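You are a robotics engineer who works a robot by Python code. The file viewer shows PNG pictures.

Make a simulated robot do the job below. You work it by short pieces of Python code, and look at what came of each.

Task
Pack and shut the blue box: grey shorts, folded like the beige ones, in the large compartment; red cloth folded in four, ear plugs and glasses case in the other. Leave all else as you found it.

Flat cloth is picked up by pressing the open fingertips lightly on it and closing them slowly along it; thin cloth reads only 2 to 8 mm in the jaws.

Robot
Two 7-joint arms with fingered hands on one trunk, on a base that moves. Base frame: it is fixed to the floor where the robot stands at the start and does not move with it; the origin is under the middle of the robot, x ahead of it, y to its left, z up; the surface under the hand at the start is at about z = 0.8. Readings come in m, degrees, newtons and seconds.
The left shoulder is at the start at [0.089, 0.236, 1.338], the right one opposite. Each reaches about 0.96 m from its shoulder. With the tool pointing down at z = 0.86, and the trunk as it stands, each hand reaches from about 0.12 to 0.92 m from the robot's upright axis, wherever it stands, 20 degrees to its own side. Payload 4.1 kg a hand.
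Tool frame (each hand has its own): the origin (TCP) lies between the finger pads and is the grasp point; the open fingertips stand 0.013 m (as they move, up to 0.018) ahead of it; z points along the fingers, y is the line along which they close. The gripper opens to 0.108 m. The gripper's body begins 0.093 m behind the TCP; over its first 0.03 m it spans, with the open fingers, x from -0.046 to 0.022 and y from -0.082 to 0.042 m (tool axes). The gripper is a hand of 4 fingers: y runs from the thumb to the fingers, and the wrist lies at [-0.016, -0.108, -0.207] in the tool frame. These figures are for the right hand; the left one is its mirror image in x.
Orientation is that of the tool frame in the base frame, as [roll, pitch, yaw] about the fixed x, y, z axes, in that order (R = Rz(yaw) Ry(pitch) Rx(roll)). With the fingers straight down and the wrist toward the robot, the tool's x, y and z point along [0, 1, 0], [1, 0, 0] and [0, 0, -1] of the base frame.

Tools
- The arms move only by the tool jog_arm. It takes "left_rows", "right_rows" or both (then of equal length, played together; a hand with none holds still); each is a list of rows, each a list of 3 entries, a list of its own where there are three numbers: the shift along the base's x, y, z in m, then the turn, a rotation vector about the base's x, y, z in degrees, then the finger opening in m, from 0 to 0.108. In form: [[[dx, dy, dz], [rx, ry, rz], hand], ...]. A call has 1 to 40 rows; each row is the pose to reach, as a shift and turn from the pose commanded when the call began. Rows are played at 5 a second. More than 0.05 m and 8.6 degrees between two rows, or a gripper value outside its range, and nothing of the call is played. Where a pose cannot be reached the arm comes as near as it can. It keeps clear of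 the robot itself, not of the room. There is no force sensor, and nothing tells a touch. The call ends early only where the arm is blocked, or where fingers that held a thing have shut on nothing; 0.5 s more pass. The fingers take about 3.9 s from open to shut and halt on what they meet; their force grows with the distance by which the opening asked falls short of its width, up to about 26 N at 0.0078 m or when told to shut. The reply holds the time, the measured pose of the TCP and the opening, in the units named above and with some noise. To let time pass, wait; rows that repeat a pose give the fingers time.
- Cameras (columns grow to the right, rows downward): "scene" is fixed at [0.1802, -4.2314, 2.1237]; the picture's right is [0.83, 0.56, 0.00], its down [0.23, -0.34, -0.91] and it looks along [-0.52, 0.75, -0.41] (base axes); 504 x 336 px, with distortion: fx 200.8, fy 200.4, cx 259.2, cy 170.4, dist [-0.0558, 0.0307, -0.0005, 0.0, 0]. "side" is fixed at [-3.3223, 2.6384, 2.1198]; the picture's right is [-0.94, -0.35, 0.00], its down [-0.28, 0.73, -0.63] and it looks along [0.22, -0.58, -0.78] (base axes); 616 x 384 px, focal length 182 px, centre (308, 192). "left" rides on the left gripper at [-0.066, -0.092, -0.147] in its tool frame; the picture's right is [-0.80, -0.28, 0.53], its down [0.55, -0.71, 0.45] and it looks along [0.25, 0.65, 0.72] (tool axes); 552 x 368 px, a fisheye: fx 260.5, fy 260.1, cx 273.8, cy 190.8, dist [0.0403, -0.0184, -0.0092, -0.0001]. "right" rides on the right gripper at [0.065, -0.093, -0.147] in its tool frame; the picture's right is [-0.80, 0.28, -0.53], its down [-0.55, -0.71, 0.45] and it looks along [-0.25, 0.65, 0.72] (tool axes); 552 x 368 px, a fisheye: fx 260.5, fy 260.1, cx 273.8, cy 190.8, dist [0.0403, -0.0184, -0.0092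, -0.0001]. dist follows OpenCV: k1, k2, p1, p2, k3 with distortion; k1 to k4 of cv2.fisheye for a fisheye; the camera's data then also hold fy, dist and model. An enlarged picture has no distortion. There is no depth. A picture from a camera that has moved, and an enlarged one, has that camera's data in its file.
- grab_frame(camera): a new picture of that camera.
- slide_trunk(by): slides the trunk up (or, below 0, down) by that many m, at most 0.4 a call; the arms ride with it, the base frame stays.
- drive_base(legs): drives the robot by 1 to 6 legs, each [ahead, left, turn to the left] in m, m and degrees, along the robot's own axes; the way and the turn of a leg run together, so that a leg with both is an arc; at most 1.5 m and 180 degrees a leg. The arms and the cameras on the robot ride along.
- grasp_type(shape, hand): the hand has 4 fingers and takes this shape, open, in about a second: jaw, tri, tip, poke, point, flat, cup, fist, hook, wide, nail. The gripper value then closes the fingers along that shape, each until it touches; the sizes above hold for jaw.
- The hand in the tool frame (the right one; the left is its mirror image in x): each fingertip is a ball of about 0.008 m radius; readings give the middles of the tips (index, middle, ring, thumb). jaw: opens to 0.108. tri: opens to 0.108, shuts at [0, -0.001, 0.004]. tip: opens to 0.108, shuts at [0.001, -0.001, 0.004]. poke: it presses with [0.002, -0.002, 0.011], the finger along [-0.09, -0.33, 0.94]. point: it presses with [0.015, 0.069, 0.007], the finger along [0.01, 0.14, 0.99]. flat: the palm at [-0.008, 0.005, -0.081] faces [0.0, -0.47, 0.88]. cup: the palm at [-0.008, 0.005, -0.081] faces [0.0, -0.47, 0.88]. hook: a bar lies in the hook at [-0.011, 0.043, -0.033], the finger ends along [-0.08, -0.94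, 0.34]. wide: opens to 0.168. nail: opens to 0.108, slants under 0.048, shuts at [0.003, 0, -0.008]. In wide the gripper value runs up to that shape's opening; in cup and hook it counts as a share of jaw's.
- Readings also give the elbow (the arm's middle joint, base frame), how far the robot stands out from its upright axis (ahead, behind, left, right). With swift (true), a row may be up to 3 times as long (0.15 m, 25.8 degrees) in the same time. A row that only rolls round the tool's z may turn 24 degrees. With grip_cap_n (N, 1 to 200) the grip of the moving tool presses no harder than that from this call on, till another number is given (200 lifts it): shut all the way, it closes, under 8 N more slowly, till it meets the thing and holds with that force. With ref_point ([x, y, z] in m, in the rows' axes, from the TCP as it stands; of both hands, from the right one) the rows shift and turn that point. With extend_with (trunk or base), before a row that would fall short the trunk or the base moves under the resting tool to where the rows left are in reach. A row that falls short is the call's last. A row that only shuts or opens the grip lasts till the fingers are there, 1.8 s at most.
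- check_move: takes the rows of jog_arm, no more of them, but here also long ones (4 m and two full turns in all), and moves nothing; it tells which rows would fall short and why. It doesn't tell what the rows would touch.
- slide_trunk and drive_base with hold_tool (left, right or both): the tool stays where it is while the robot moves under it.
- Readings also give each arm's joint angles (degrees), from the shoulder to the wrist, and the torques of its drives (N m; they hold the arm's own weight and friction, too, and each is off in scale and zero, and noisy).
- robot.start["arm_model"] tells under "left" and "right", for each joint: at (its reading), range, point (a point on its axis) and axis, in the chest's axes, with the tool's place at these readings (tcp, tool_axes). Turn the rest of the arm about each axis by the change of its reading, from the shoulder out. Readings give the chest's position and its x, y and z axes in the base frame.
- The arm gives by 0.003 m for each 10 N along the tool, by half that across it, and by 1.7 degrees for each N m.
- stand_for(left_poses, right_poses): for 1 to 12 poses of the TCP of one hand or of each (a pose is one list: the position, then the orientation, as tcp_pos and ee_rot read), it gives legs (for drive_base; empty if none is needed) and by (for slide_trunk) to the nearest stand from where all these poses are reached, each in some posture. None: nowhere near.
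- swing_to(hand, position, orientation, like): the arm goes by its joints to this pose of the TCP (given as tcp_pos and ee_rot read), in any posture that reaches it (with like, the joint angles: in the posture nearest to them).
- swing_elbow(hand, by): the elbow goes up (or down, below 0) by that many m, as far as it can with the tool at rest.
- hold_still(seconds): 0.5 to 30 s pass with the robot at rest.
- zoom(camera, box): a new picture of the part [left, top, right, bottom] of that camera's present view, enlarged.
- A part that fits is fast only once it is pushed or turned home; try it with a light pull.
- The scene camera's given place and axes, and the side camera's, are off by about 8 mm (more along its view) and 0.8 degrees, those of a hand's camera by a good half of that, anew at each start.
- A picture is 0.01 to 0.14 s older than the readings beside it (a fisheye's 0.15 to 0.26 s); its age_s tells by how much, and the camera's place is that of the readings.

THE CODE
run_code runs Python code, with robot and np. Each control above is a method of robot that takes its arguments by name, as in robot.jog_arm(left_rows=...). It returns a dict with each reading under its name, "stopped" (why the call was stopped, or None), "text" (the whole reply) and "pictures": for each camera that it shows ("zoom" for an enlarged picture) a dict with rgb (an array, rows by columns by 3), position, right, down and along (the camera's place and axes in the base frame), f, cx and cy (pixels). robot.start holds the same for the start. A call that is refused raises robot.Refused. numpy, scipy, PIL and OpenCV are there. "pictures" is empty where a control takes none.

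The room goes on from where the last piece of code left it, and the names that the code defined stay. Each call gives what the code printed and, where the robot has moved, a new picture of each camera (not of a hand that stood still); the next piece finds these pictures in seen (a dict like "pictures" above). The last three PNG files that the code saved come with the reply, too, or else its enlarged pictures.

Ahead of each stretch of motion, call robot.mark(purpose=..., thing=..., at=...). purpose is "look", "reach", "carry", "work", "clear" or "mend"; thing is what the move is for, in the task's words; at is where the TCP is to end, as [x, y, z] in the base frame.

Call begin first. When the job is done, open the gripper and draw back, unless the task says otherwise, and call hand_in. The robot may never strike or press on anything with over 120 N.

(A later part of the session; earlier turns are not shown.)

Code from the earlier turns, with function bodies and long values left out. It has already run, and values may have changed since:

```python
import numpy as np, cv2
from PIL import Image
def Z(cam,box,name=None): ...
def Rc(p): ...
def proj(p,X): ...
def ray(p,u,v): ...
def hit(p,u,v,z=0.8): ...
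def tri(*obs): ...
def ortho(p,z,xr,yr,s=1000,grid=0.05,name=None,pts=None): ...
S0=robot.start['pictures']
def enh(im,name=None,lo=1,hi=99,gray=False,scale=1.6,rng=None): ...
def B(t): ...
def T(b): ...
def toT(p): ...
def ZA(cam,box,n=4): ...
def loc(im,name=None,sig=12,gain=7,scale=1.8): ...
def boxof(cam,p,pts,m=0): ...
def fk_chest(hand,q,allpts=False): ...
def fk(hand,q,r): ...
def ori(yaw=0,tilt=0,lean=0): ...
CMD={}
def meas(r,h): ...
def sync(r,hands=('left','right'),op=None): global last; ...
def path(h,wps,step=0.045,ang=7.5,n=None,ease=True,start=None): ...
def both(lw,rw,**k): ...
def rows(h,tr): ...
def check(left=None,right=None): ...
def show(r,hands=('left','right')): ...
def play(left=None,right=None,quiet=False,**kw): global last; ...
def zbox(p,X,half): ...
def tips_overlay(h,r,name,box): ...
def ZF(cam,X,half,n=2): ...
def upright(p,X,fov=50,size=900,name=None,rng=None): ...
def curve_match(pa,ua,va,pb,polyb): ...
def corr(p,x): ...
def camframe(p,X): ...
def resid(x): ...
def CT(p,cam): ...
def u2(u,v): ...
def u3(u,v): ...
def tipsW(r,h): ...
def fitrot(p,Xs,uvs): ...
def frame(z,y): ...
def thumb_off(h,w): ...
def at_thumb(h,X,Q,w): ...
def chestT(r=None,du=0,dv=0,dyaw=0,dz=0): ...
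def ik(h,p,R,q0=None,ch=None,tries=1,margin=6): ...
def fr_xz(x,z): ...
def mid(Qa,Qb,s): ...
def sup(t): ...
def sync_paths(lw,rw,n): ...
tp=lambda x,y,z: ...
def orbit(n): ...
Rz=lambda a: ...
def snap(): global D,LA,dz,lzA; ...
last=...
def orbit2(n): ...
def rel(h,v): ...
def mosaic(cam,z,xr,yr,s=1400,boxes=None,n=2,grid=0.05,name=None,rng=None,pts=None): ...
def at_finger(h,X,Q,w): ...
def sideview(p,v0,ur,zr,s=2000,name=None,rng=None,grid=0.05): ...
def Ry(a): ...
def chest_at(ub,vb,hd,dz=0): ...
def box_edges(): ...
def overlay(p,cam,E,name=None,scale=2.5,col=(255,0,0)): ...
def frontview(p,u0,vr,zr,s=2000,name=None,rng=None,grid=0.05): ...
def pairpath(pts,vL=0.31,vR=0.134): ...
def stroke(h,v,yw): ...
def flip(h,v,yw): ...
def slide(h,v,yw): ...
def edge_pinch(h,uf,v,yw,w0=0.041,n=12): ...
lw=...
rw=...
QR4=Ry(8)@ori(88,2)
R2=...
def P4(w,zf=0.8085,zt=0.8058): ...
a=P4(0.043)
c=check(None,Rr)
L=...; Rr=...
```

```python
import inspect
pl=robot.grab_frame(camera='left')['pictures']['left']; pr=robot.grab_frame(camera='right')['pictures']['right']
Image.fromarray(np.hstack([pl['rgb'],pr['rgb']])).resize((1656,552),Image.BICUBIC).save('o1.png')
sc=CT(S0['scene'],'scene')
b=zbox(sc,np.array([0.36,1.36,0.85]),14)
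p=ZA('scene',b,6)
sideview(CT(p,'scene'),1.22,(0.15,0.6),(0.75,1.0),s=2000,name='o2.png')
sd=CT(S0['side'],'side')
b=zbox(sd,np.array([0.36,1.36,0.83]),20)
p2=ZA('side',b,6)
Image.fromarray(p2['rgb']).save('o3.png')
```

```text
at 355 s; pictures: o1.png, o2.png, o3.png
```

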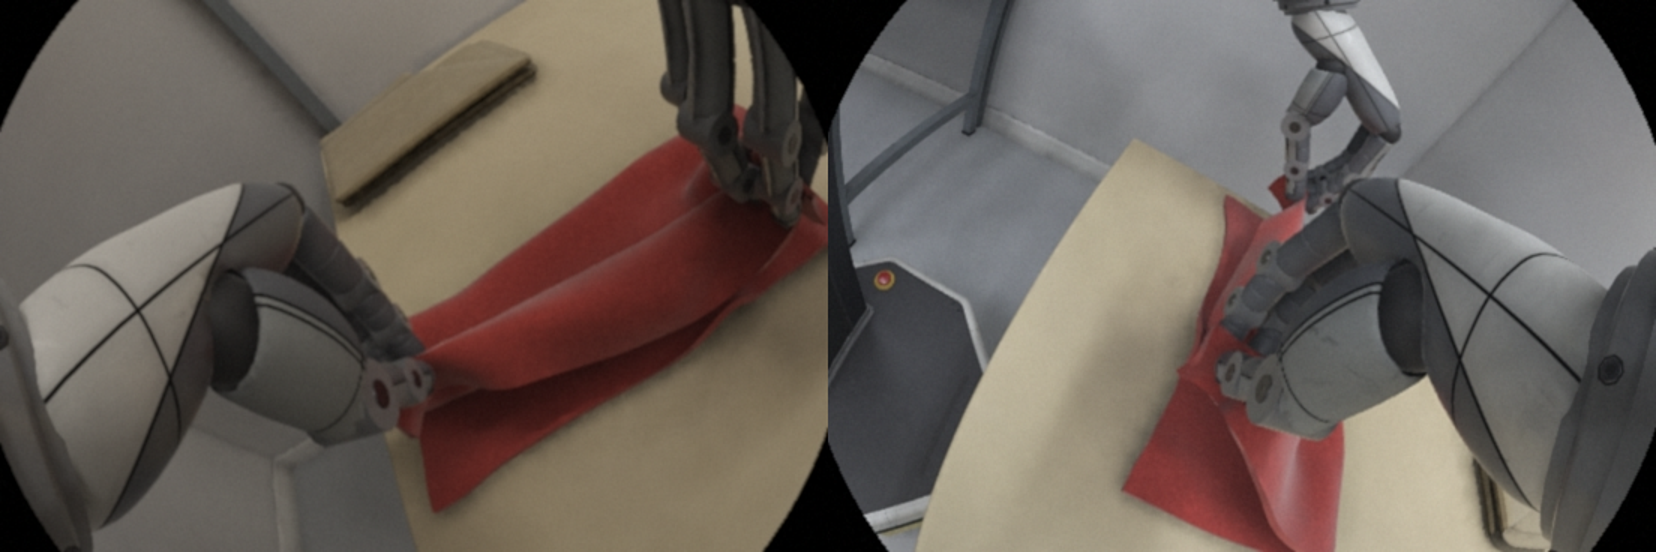

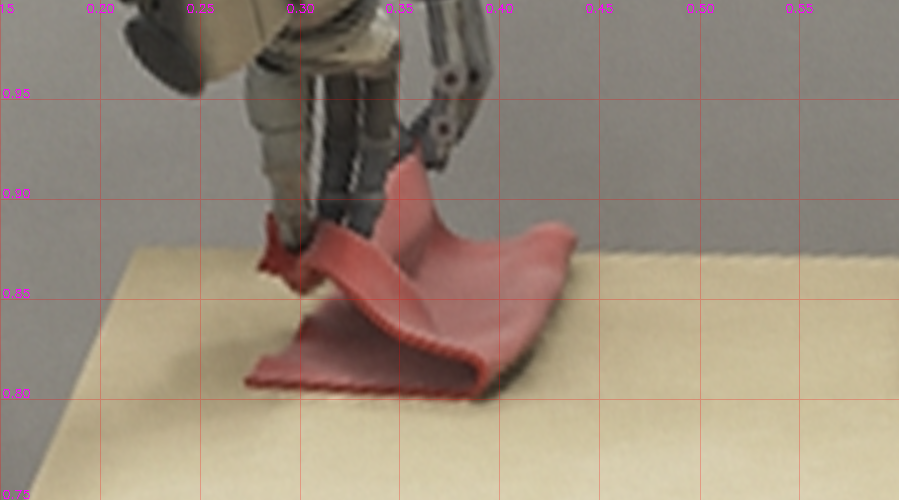

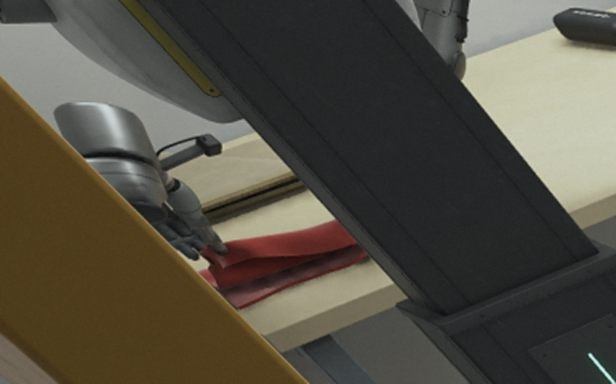

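```python
QL=CMD['left'][1]; QR=CMD['right'][1]
lw=[([0.385,1.481,0.905],QL,0.0),([0.44,1.481,0.912],QL,0.0),([0.478,1.481,0.888],QL,0.0)]
rw=[([0.36,1.293,0.922],QR,0.0),([0.43,1.294,0.932],QR,0.0),([0.478,1.295,0.908],QR,0.0)]
L,R=sync_paths(lw,rw,12)
c=check(L,R)
if 'every row' in c['text']:
    robot.mark(purpose='mend',thing='red cloth',at=B([0.478,1.295,0.908]).tolist())
    r=play(L,R)
    b=zbox(sc,np.array([0.40,1.36,0.85]),14)
    p=ZA('scene',b,6)
    sideview(CT(p,'scene'),1.22,(0.2,0.65),(0.75,1.0),s=2000,name='o2.png')
```

```text
CHECK every row is in reach
left fingertips at the last pose, as now bent (base frame): [[0.669, 1.408, 0.885], [0.666, 1.422, 0.885], [0.663, 1.439, 0.888], [0.652, 1.411, 0.887]]
right fingertips at the last pose, as now bent (base frame): [[0.627, 1.244, 0.907], [0.646, 1.24, 0.906], [0.662, 1.229, 0.907], [0.63, 1.226, 0.909]]
left T [0.4782 1.4823 0.8881] err [0.0002 0.0013 0.0001] rot err 0.2 w 0.0021 q [59.2, 49.3, -100.3, 111.8, 4.7, -64.6, 108.7] tq [17.93, 7.2, 8.74, 3.92, -1.29, -0.37, 0.13] elbow [0.26 1.81 1.22]
right T [0.4774 1.2959 0.908 ] err [-0.0006  0.0009  0.    ] rot err 0.3 w 0.0103 q [81.2, 41.4, -121.9, 85.1, 10.2, 19.7, 67.1] tq [27.16, 11.75, 7.82, 0.67, 0.08, 0.66, -0.08] elbow [0.3  0.96 1.32]
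t 358.5 stopped None
at 359 s; pictures: scene, right, left, side, o2.png
```

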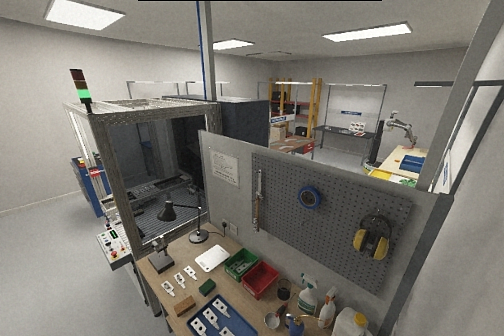

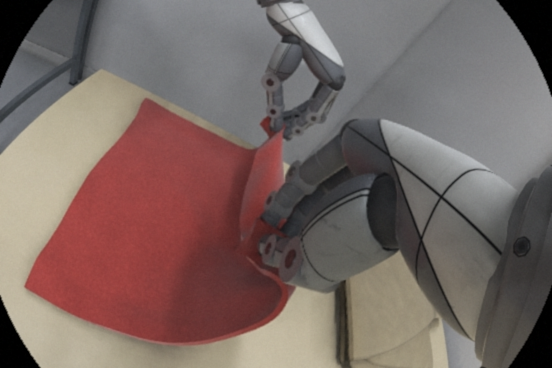

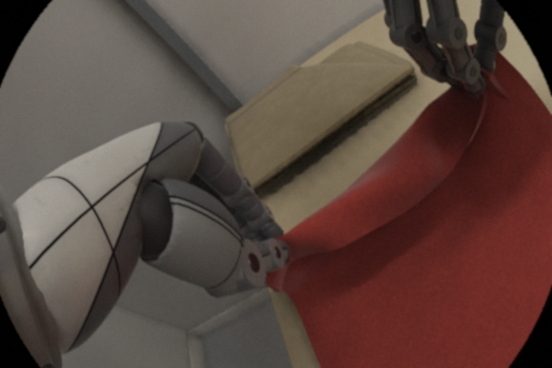

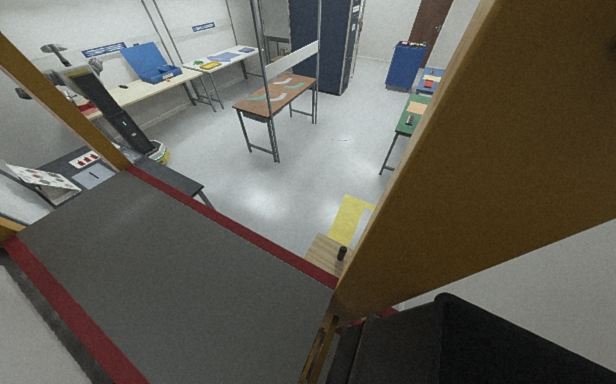

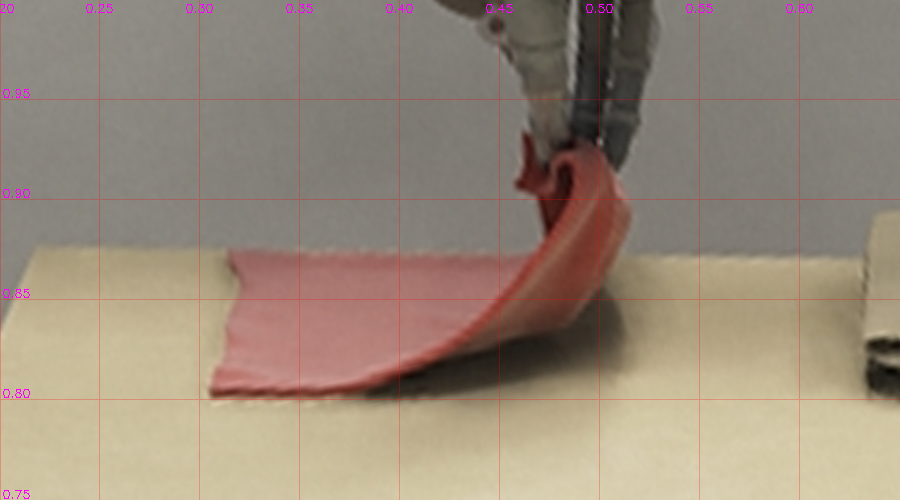

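```python
im1,_=mosaic('right',0.803,(0.2,0.6),(1.12,1.6),s=1500,boxes=[[0,70,300,360]],n=2,grid=0.025,name='o1.png')
im2,_=mosaic('left',0.803,(0.2,0.6),(1.12,1.6),s=1500,boxes=[[250,30,552,368]],n=2,grid=0.025,name='o2.png')
```

```text
at 359 s; pictures: o1.png, o2.png
```

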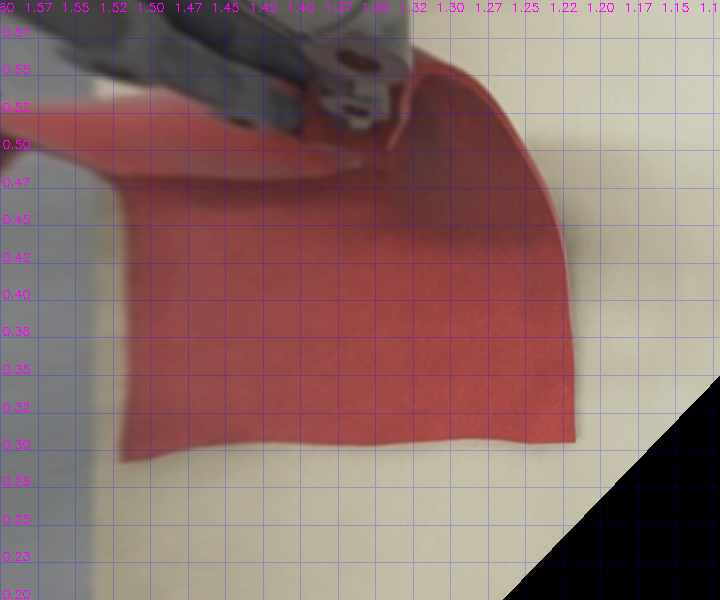

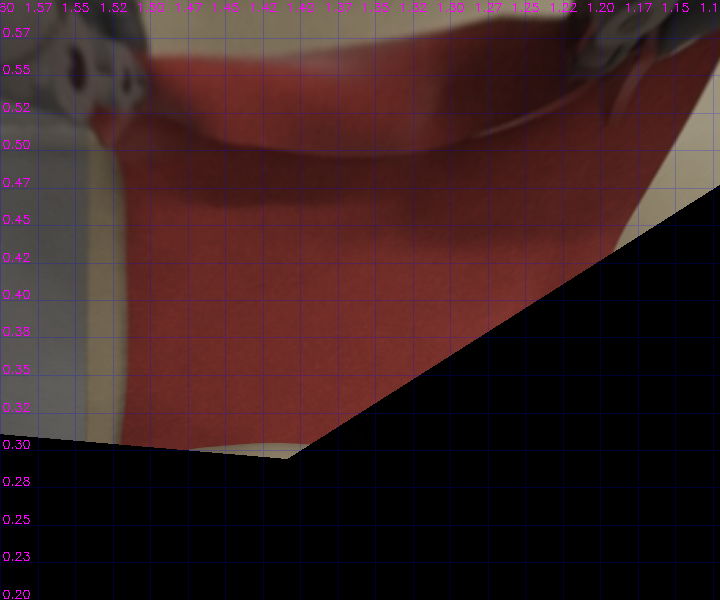

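```python
lw=[([0.455,1.481,0.868],QL,0.0),([0.415,1.481,0.856],QL,0.0),([0.378,1.481,0.843],QL,0.0),([0.362,1.481,0.83],QL,0.0)]
rw=[([0.45,1.295,0.878],QR,0.0),([0.40,1.296,0.86],QR,0.0),([0.352,1.296,0.845],QR,0.0),([0.333,1.296,0.83],QR,0.0)]
L,R=sync_paths(lw,rw,12)
c=check(L,R)
if 'every row' in c['text']:
    robot.mark(purpose='mend',thing='red cloth',at=B([0.333,1.296,0.83]).tolist())
    r=play(L,R)
    b=zbox(sc,np.array([0.40,1.36,0.85]),14)
    p=ZA('scene',b,6)
    sideview(CT(p,'scene'),1.217,(0.2,0.65),(0.75,1.0),s=2000,name='o3.png',grid=0.025)
    im1,_=mosaic('right',0.805,(0.2,0.55),(1.15,1.6),s=1800,boxes=[[100,70,400,368]],n=2,grid=0.025,name='o1.png')
    im2,_=mosaic('left',0.805,(0.2,0.55),(1.15,1.6),s=1800,boxes=[[220,30,552,368]],n=2,grid=0.025,name='o2.png')
```

```text
CHECK every row is in reach
left fingertips at the last pose, as now bent (base frame): [[0.554, 1.422, 0.827], [0.551, 1.436, 0.827], [0.548, 1.453, 0.83], [0.537, 1.425, 0.829]]
right fingertips at the last pose, as now bent (base frame): [[0.483, 1.263, 0.829], [0.502, 1.259, 0.828], [0.518, 1.248, 0.83], [0.486, 1.245, 0.831]]
left T [0.3628 1.4815 0.8302] err [0.0008 0.0005 0.0002] rot err 0.2 w 0.0021 q [48.0, 47.8, -105.2, 118.4, -10.1, -75.1, 114.5] tq [15.74, 7.35, 6.13, 5.31, -1.16, -0.27, -0.05] elbow [0.22 1.82 1.16]
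right T [0.3326 1.296  0.8298] err [-0.0004 -0.     -0.0002] rot err 0.2 w 0.0103 q [64.2, 46.9, -114.5, 103.5, 1.1, -0.9, 60.0] tq [21.34, 11.1, 7.26, 4.23, -0.58, 0.96, 0.13] elbow [0.25 0.91 1.23]
t 361.6 stopped None
at 362 s; pictures: scene, right, left, side, o3.png, o1.png, o2.png
```

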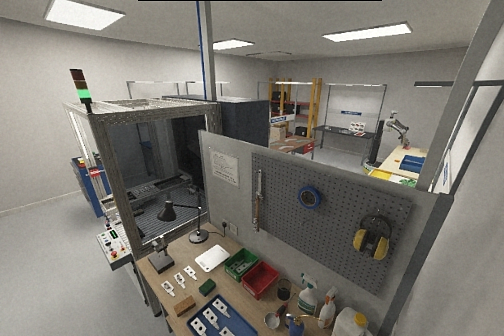

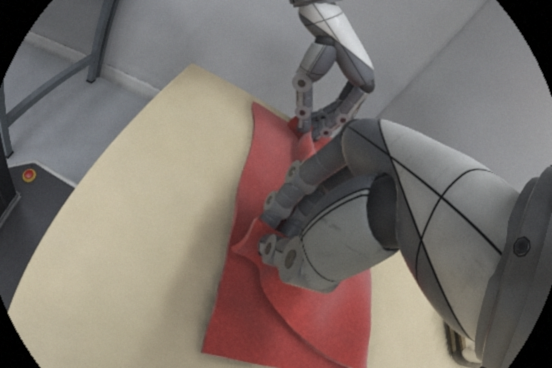

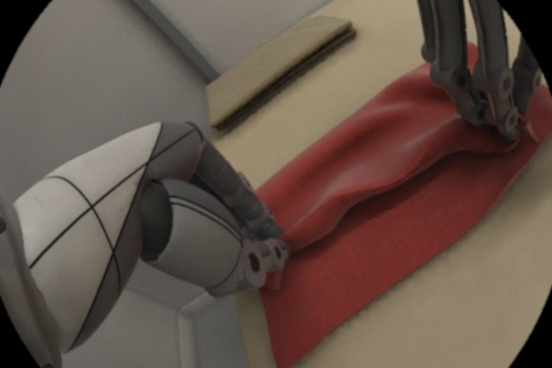

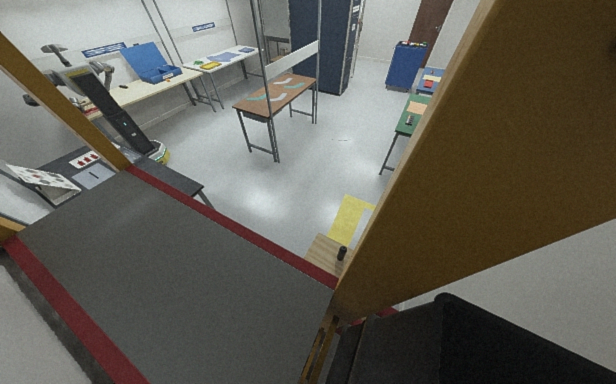

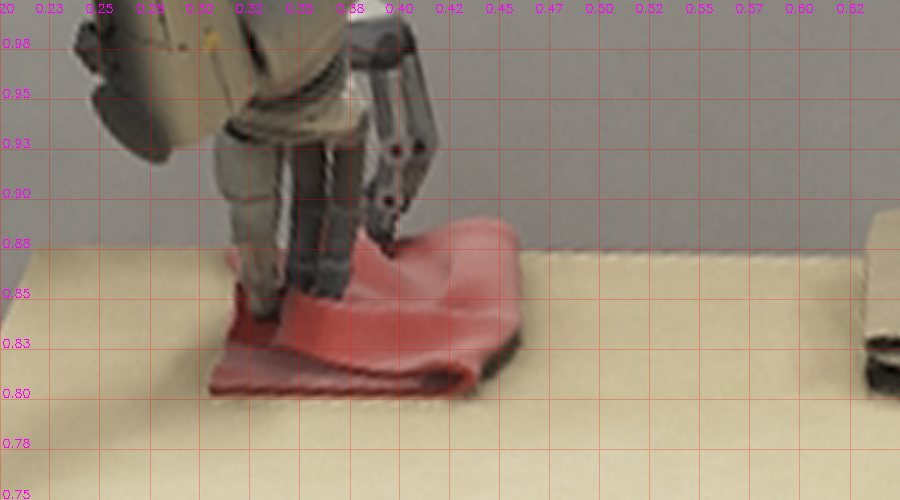

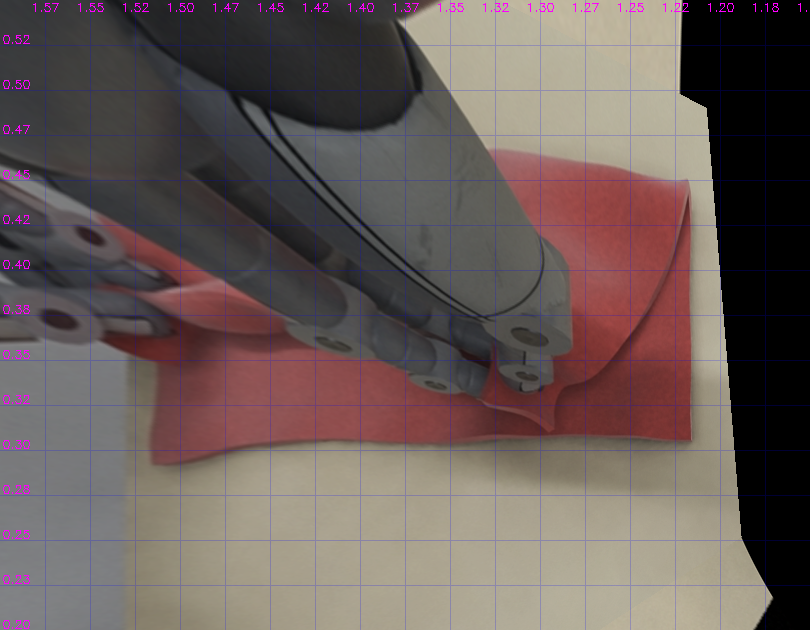

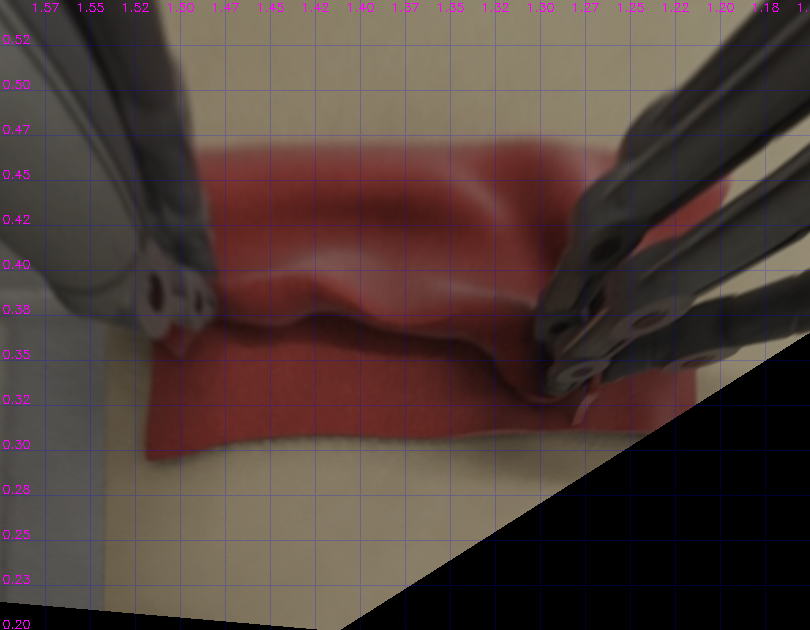

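```python
a=ZA('left',[240,90,552,298],3); Image.fromarray(np.clip(a['f32']*1.7,0,255).astype(np.uint8)).resize((1380,920),Image.BICUBIC).save('o1.png')
a=ZA('right',[220,80,370,180],3); b_=ZA('right',[190,190,370,310],3)
Image.fromarray(np.hstack([a['rgb'],b_['rgb']])).resize((1656,552),Image.BICUBIC).save('o2.png')
b=zbox(sd,np.array([0.38,1.38,0.82]),14)
p2=ZA('side',b,6)
Image.fromarray(p2['rgb']).resize((1232,768),Image.BICUBIC).save('o3.png')
```

```text
at 362 s; pictures: o1.png, o2.png, o3.png
```

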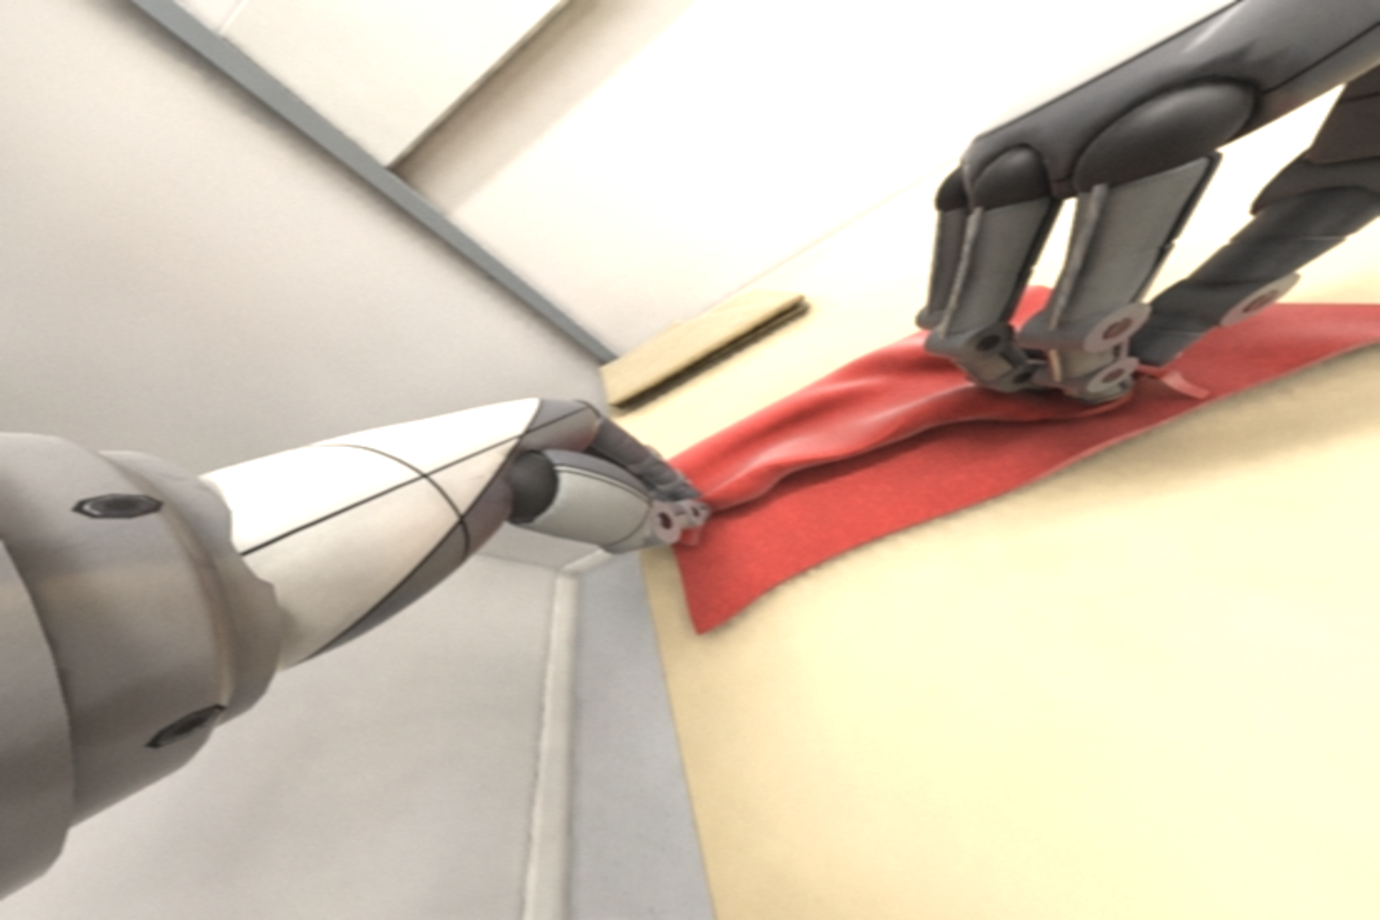

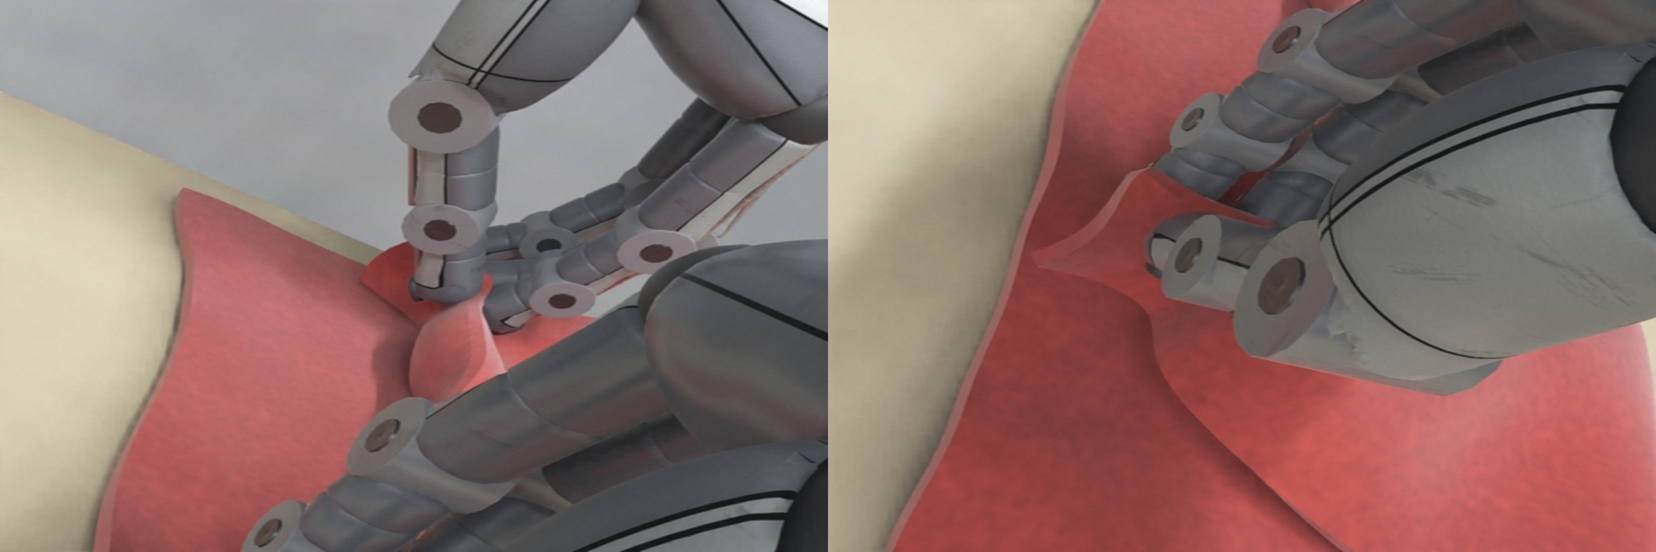

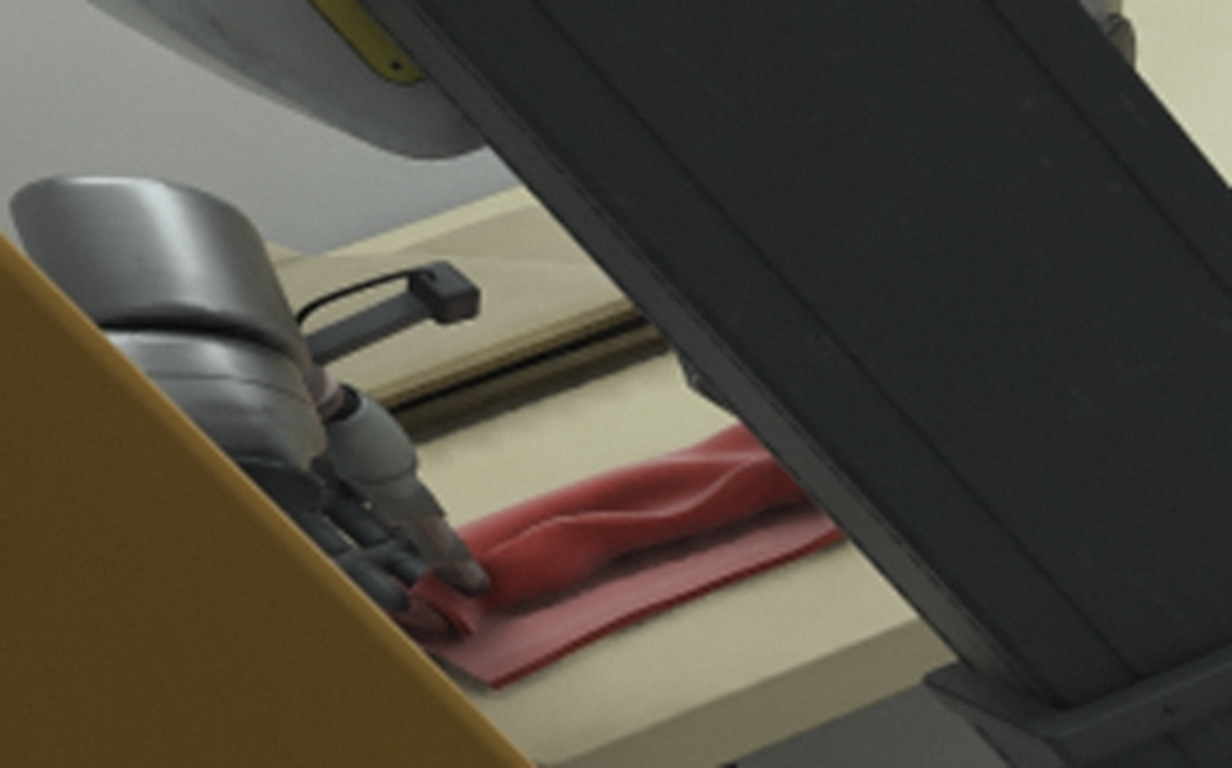

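```python
print([ (j['range']) for j in robot.start['arm_model']['left']['joints']] if 'joints' in robot.start['arm_model']['left'] else robot.start['arm_model']['left'])
for tl in (-20,-35,-50):
    L=path('left',[([0.378,1.481,0.862],ori(-4,(8+tl)/2),0.0),([0.37,1.481,0.852],ori(-4,tl),0.0)])
    R=path('right',[([0.338,1.296,0.86],Ry(-10)@QR,0.0)],n=len(L))
    print(tl,len(L)); check(L,R)
```

```text
{'at': [63.34, 73.9, -36.09, 126.09, 70.22, -91.38, 61.95], 'range': [[-66.0, 170.0], [-23.0, 147.0], [-147.0, 147.0], [2.0, 144.0], [-164.0, 164.0], [-115.0, 115.0], [-172.0, 172.0]], 'point': [[0.0652, 0.1659, 0.0005], [0.0845, 0.236, 0.012], [0.1409, 0.336, 0.0136], [0.2976, 0.5552, 0.0293], [0.3629, 0.4757, 0.069], [0.4891, 0.3082, 0.1723], [0.5225, 0.3082, 0.1286]], 'axis': [[0.0011, -0.9554, -0.2953], [0.4455, -0.2639, 0.8555], [-0.4905, -0.8713, -0.0134], [0.3428, -0.1788, -0.9222], [-0.3585, 0.8825, -0.3044], [-0.7011, -0.4698, -0.5365], [-0.6076, -0.0001, 0.7942]], 'slides': [False, False, False, False, False, False, False], 'tcp': [0.5988, 0.292, -0.0339], 'tool_axes': [[0.0003, 1.0, 0.0004], [1.0, -0.0003, 0.0073], [0.0073, 0.0004, -1.0]]}
-20 5
CHECK every row is in reach
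left fingertips at the last pose, as now bent (base frame): [[0.559, 1.422, 0.843], [0.556, 1.436, 0.846], [0.556, 1.452, 0.85], [0.545, 1.424, 0.852]]
right fingertips at the last pose, as now bent (base frame): [[0.488, 1.262, 0.86], [0.506, 1.258, 0.856], [0.522, 1.247, 0.855], [0.491, 1.244, 0.862]]
-35 7
CHECK every row is in reach
left fingertips at the last pose, as now bent (base frame): [[0.556, 1.422, 0.84], [0.554, 1.436, 0.844], [0.555, 1.452, 0.85], [0.545, 1.424, 0.853]]
right fingertips at the last pose, as now bent (base frame): [[0.488, 1.262, 0.86], [0.506, 1.258, 0.856], [0.522, 1.247, 0.855], [0.491, 1.244, 0.862]]
-50 8
CHECK every row is in reach
left fingertips at the last pose, as now bent (base frame): [[0.553, 1.423, 0.838], [0.552, 1.436, 0.844], [0.554, 1.452, 0.849], [0.546, 1.424, 0.853]]
right fingertips at the last pose, as now bent (base frame): [[0.488, 1.262, 0.86], [0.506, 1.258, 0.856], [0.522, 1.247, 0.855], [0.491, 1.244, 0.862]]
at 362 s; pictures: scene, side
```

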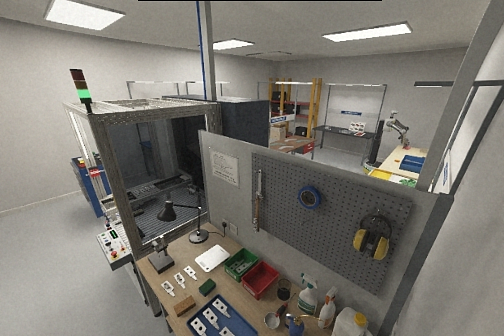

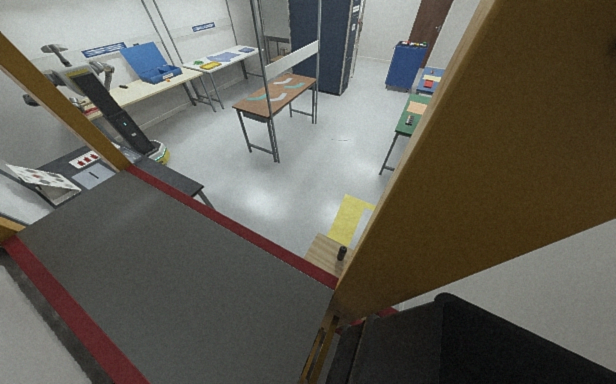

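```python
L=path('left',[([0.382,1.483,0.864],ori(-4,-14),0.0),([0.378,1.484,0.862],ori(-4,-42),0.0)],n=9)
R=path('right',[([0.338,1.294,0.858],Ry(-8)@QR,0.0)],n=9)
c=check(L,R)
if 'every row' in c['text']:
    robot.mark(purpose='mend',thing='red cloth',at=B([0.378,1.484,0.862]).tolist())
    r=play(L,R)
    b=zbox(sc,np.array([0.40,1.36,0.85]),14)
    p=ZA('scene',b,6)
    sideview(CT(p,'scene'),1.217,(0.2,0.65),(0.75,1.0),s=2000,name='o3.png',grid=0.025)
    a=ZA('right',[200,70,380,190],3); Image.fromarray(a['rgb']).resize((1104,736),Image.BICUBIC).save('o2.png')
    b=zbox(sd,np.array([0.38,1.38,0.82]),14)
    p2=ZA('side',b,6)
    Image.fromarray(p2['rgb']).resize((1232,768),Image.BICUBIC).save('o1.png')
```

```text
CHECK every row is in reach
left fingertips at the last pose, as now bent (base frame): [[0.563, 1.425, 0.849], [0.562, 1.438, 0.854], [0.563, 1.454, 0.859], [0.554, 1.426, 0.863]]
right fingertips at the last pose, as now bent (base frame): [[0.488, 1.26, 0.858], [0.506, 1.256, 0.854], [0.522, 1.245, 0.854], [0.491, 1.242, 0.86]]
left T [0.378  1.4848 0.862 ] err [-0.      0.0008  0.    ] rot err 0.2 w 0.0018 q [71.4, 44.9, -100.2, 105.6, 76.7, -60.9, 75.7] tq [21.84, 6.76, 8.53, 1.64, -0.74, -0.04, -0.02] elbow [0.3  1.76 1.27]
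right T [0.3378 1.2944 0.8584] err [-0.0002  0.0004  0.0004] rot err 0.3 w 0.0097 q [72.6, 46.3, -120.7, 102.8, 7.4, 7.5, 65.2] tq [22.79, 11.03, 6.93, 3.19, -0.38, 0.9, 0.01] elbow [0.27 0.92 1.27]
t 363.9 stopped None
at 365 s; pictures: scene, right, left, side, o3.png, o2.png, o1.png
```

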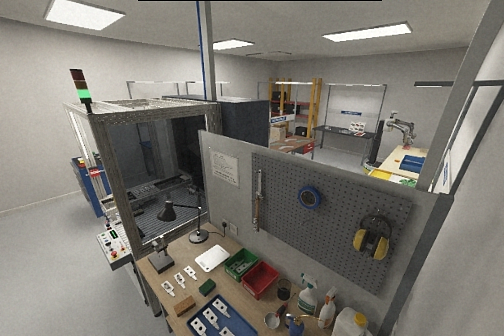

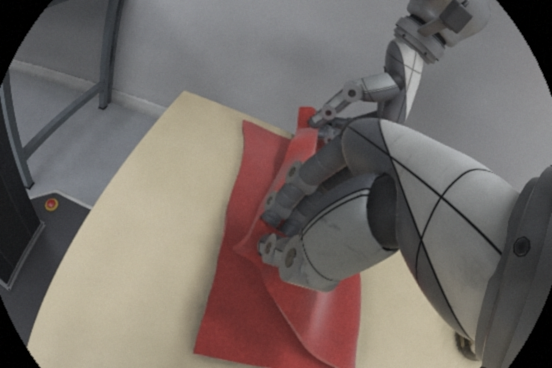

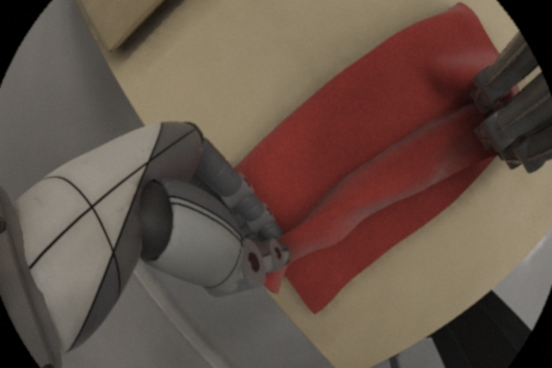

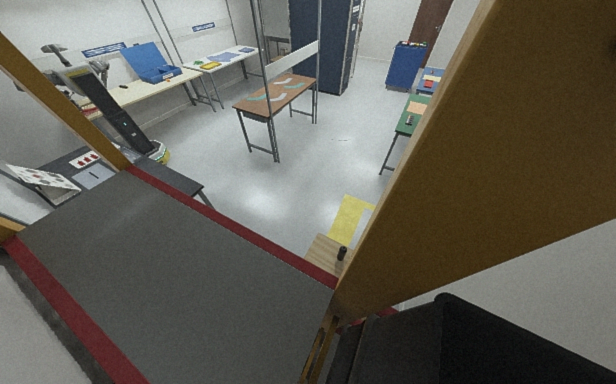

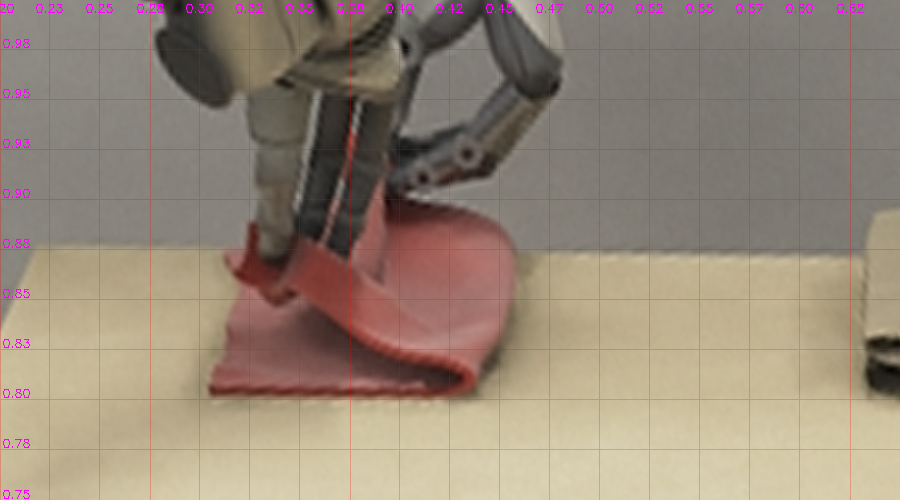

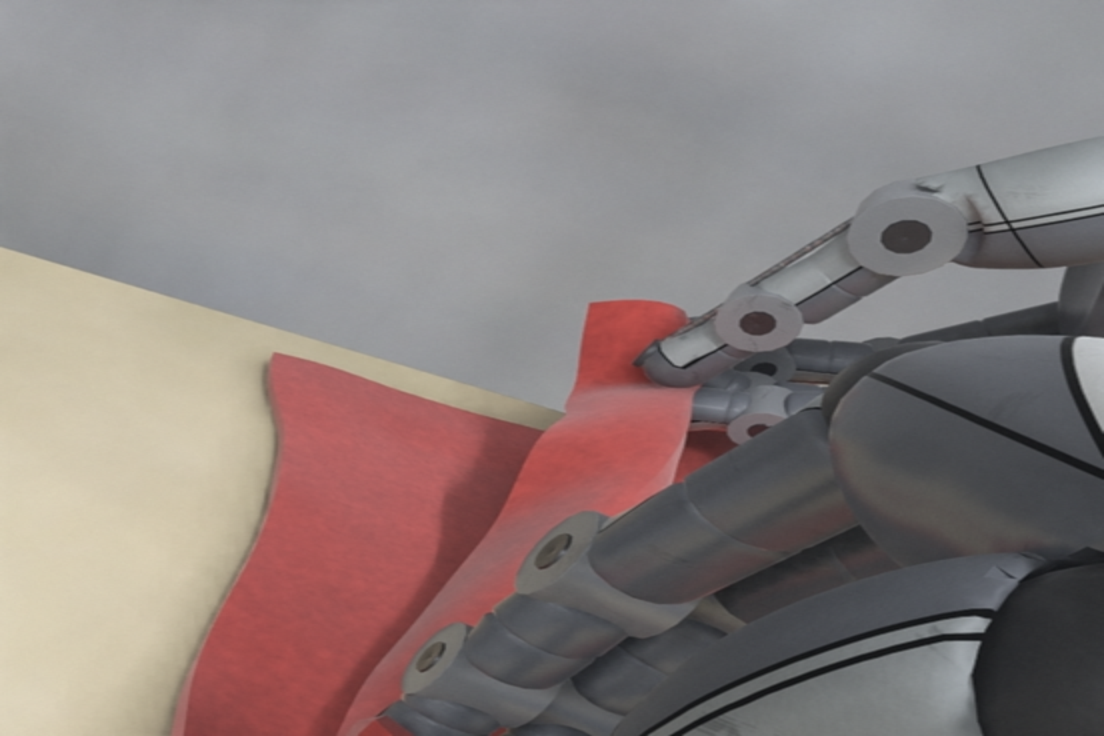

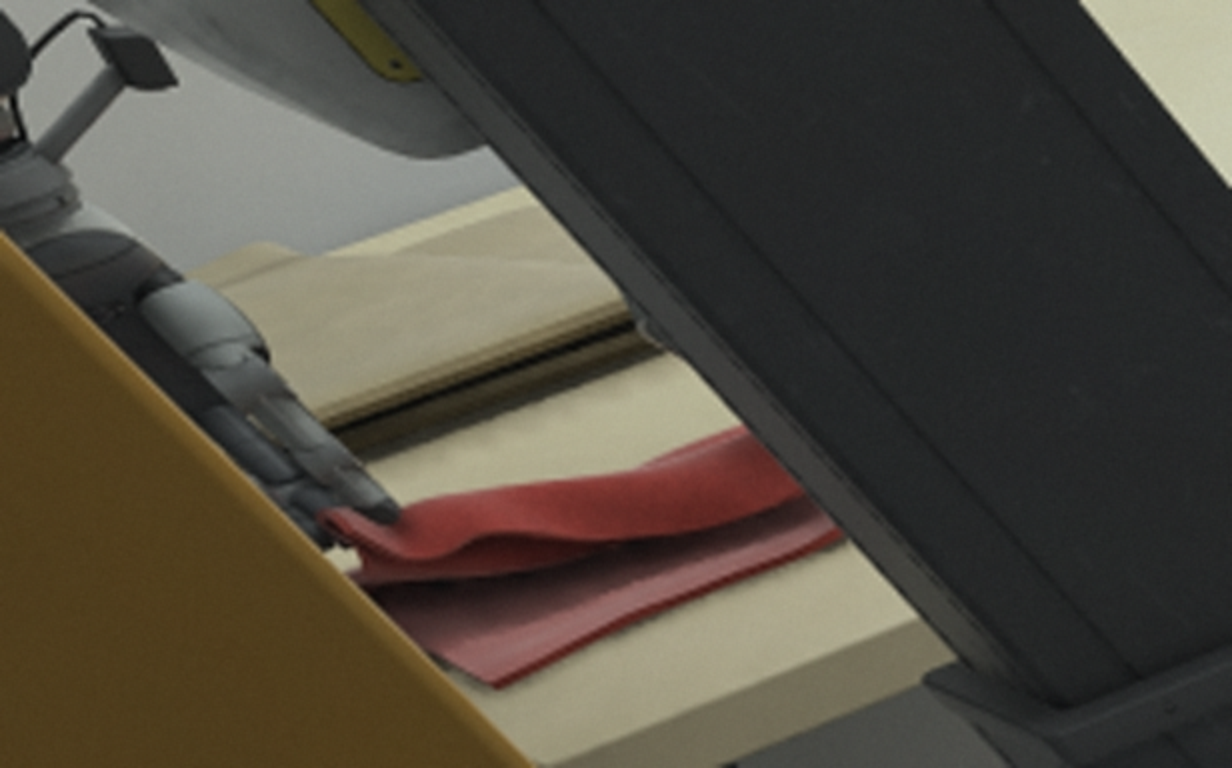

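```python
QL2=ori(-4,-42); QR2=Ry(-5)@QR
L=path('left',[([0.362,1.484,0.842],QL2,0.0)],n=4)
R=path('right',[([0.333,1.294,0.832],QR2,0.0)],n=4)
c=check(L,R)
if 'every row' in c['text']:
    robot.mark(purpose='mend',thing='red cloth',at=B([0.362,1.484,0.842]).tolist())
    r=play(L,R)
    im2,_=mosaic('left',0.81,(0.2,0.55),(1.15,1.6),s=1800,boxes=[[220,0,552,330]],n=2,grid=0.025,name='o2.png')
    b=zbox(sd,np.array([0.38,1.38,0.82]),14)
    p2=ZA('side',b,6)
    Image.fromarray(p2['rgb']).resize((1232,768),Image.BICUBIC).save('o1.png')
```

```text
CHECK every row is in reach
left fingertips at the last pose, as now bent (base frame): [[0.547, 1.427, 0.829], [0.545, 1.44, 0.835], [0.547, 1.456, 0.839], [0.537, 1.428, 0.843]]
right fingertips at the last pose, as now bent (base frame): [[0.483, 1.261, 0.83], [0.5, 1.257, 0.828], [0.517, 1.245, 0.829], [0.486, 1.243, 0.832]]
left T [0.3625 1.4852 0.8418] err [ 0.0005  0.0012 -0.0002] rot err 0.1 w 0.0018 q [69.2, 44.4, -101.2, 106.3, 73.1, -60.0, 77.9] tq [20.09, 7.45, 8.62, 2.63, -0.66, 0.23, -0.04] elbow [0.3  1.76 1.26]
right T [0.3323 1.294  0.8325] err [-0.0007  0.      0.0005] rot err 0.2 w 0.009 q [67.5, 45.9, -117.9, 101.8, 5.1, 3.9, 62.1] tq [21.48, 10.84, 7.43, 4.07, -0.64, 1.0, -0.05] elbow [0.26 0.92 1.24]
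t 366.8 stopped None
at 367 s; pictures: scene, right, left, side, o2.png, o1.png
```

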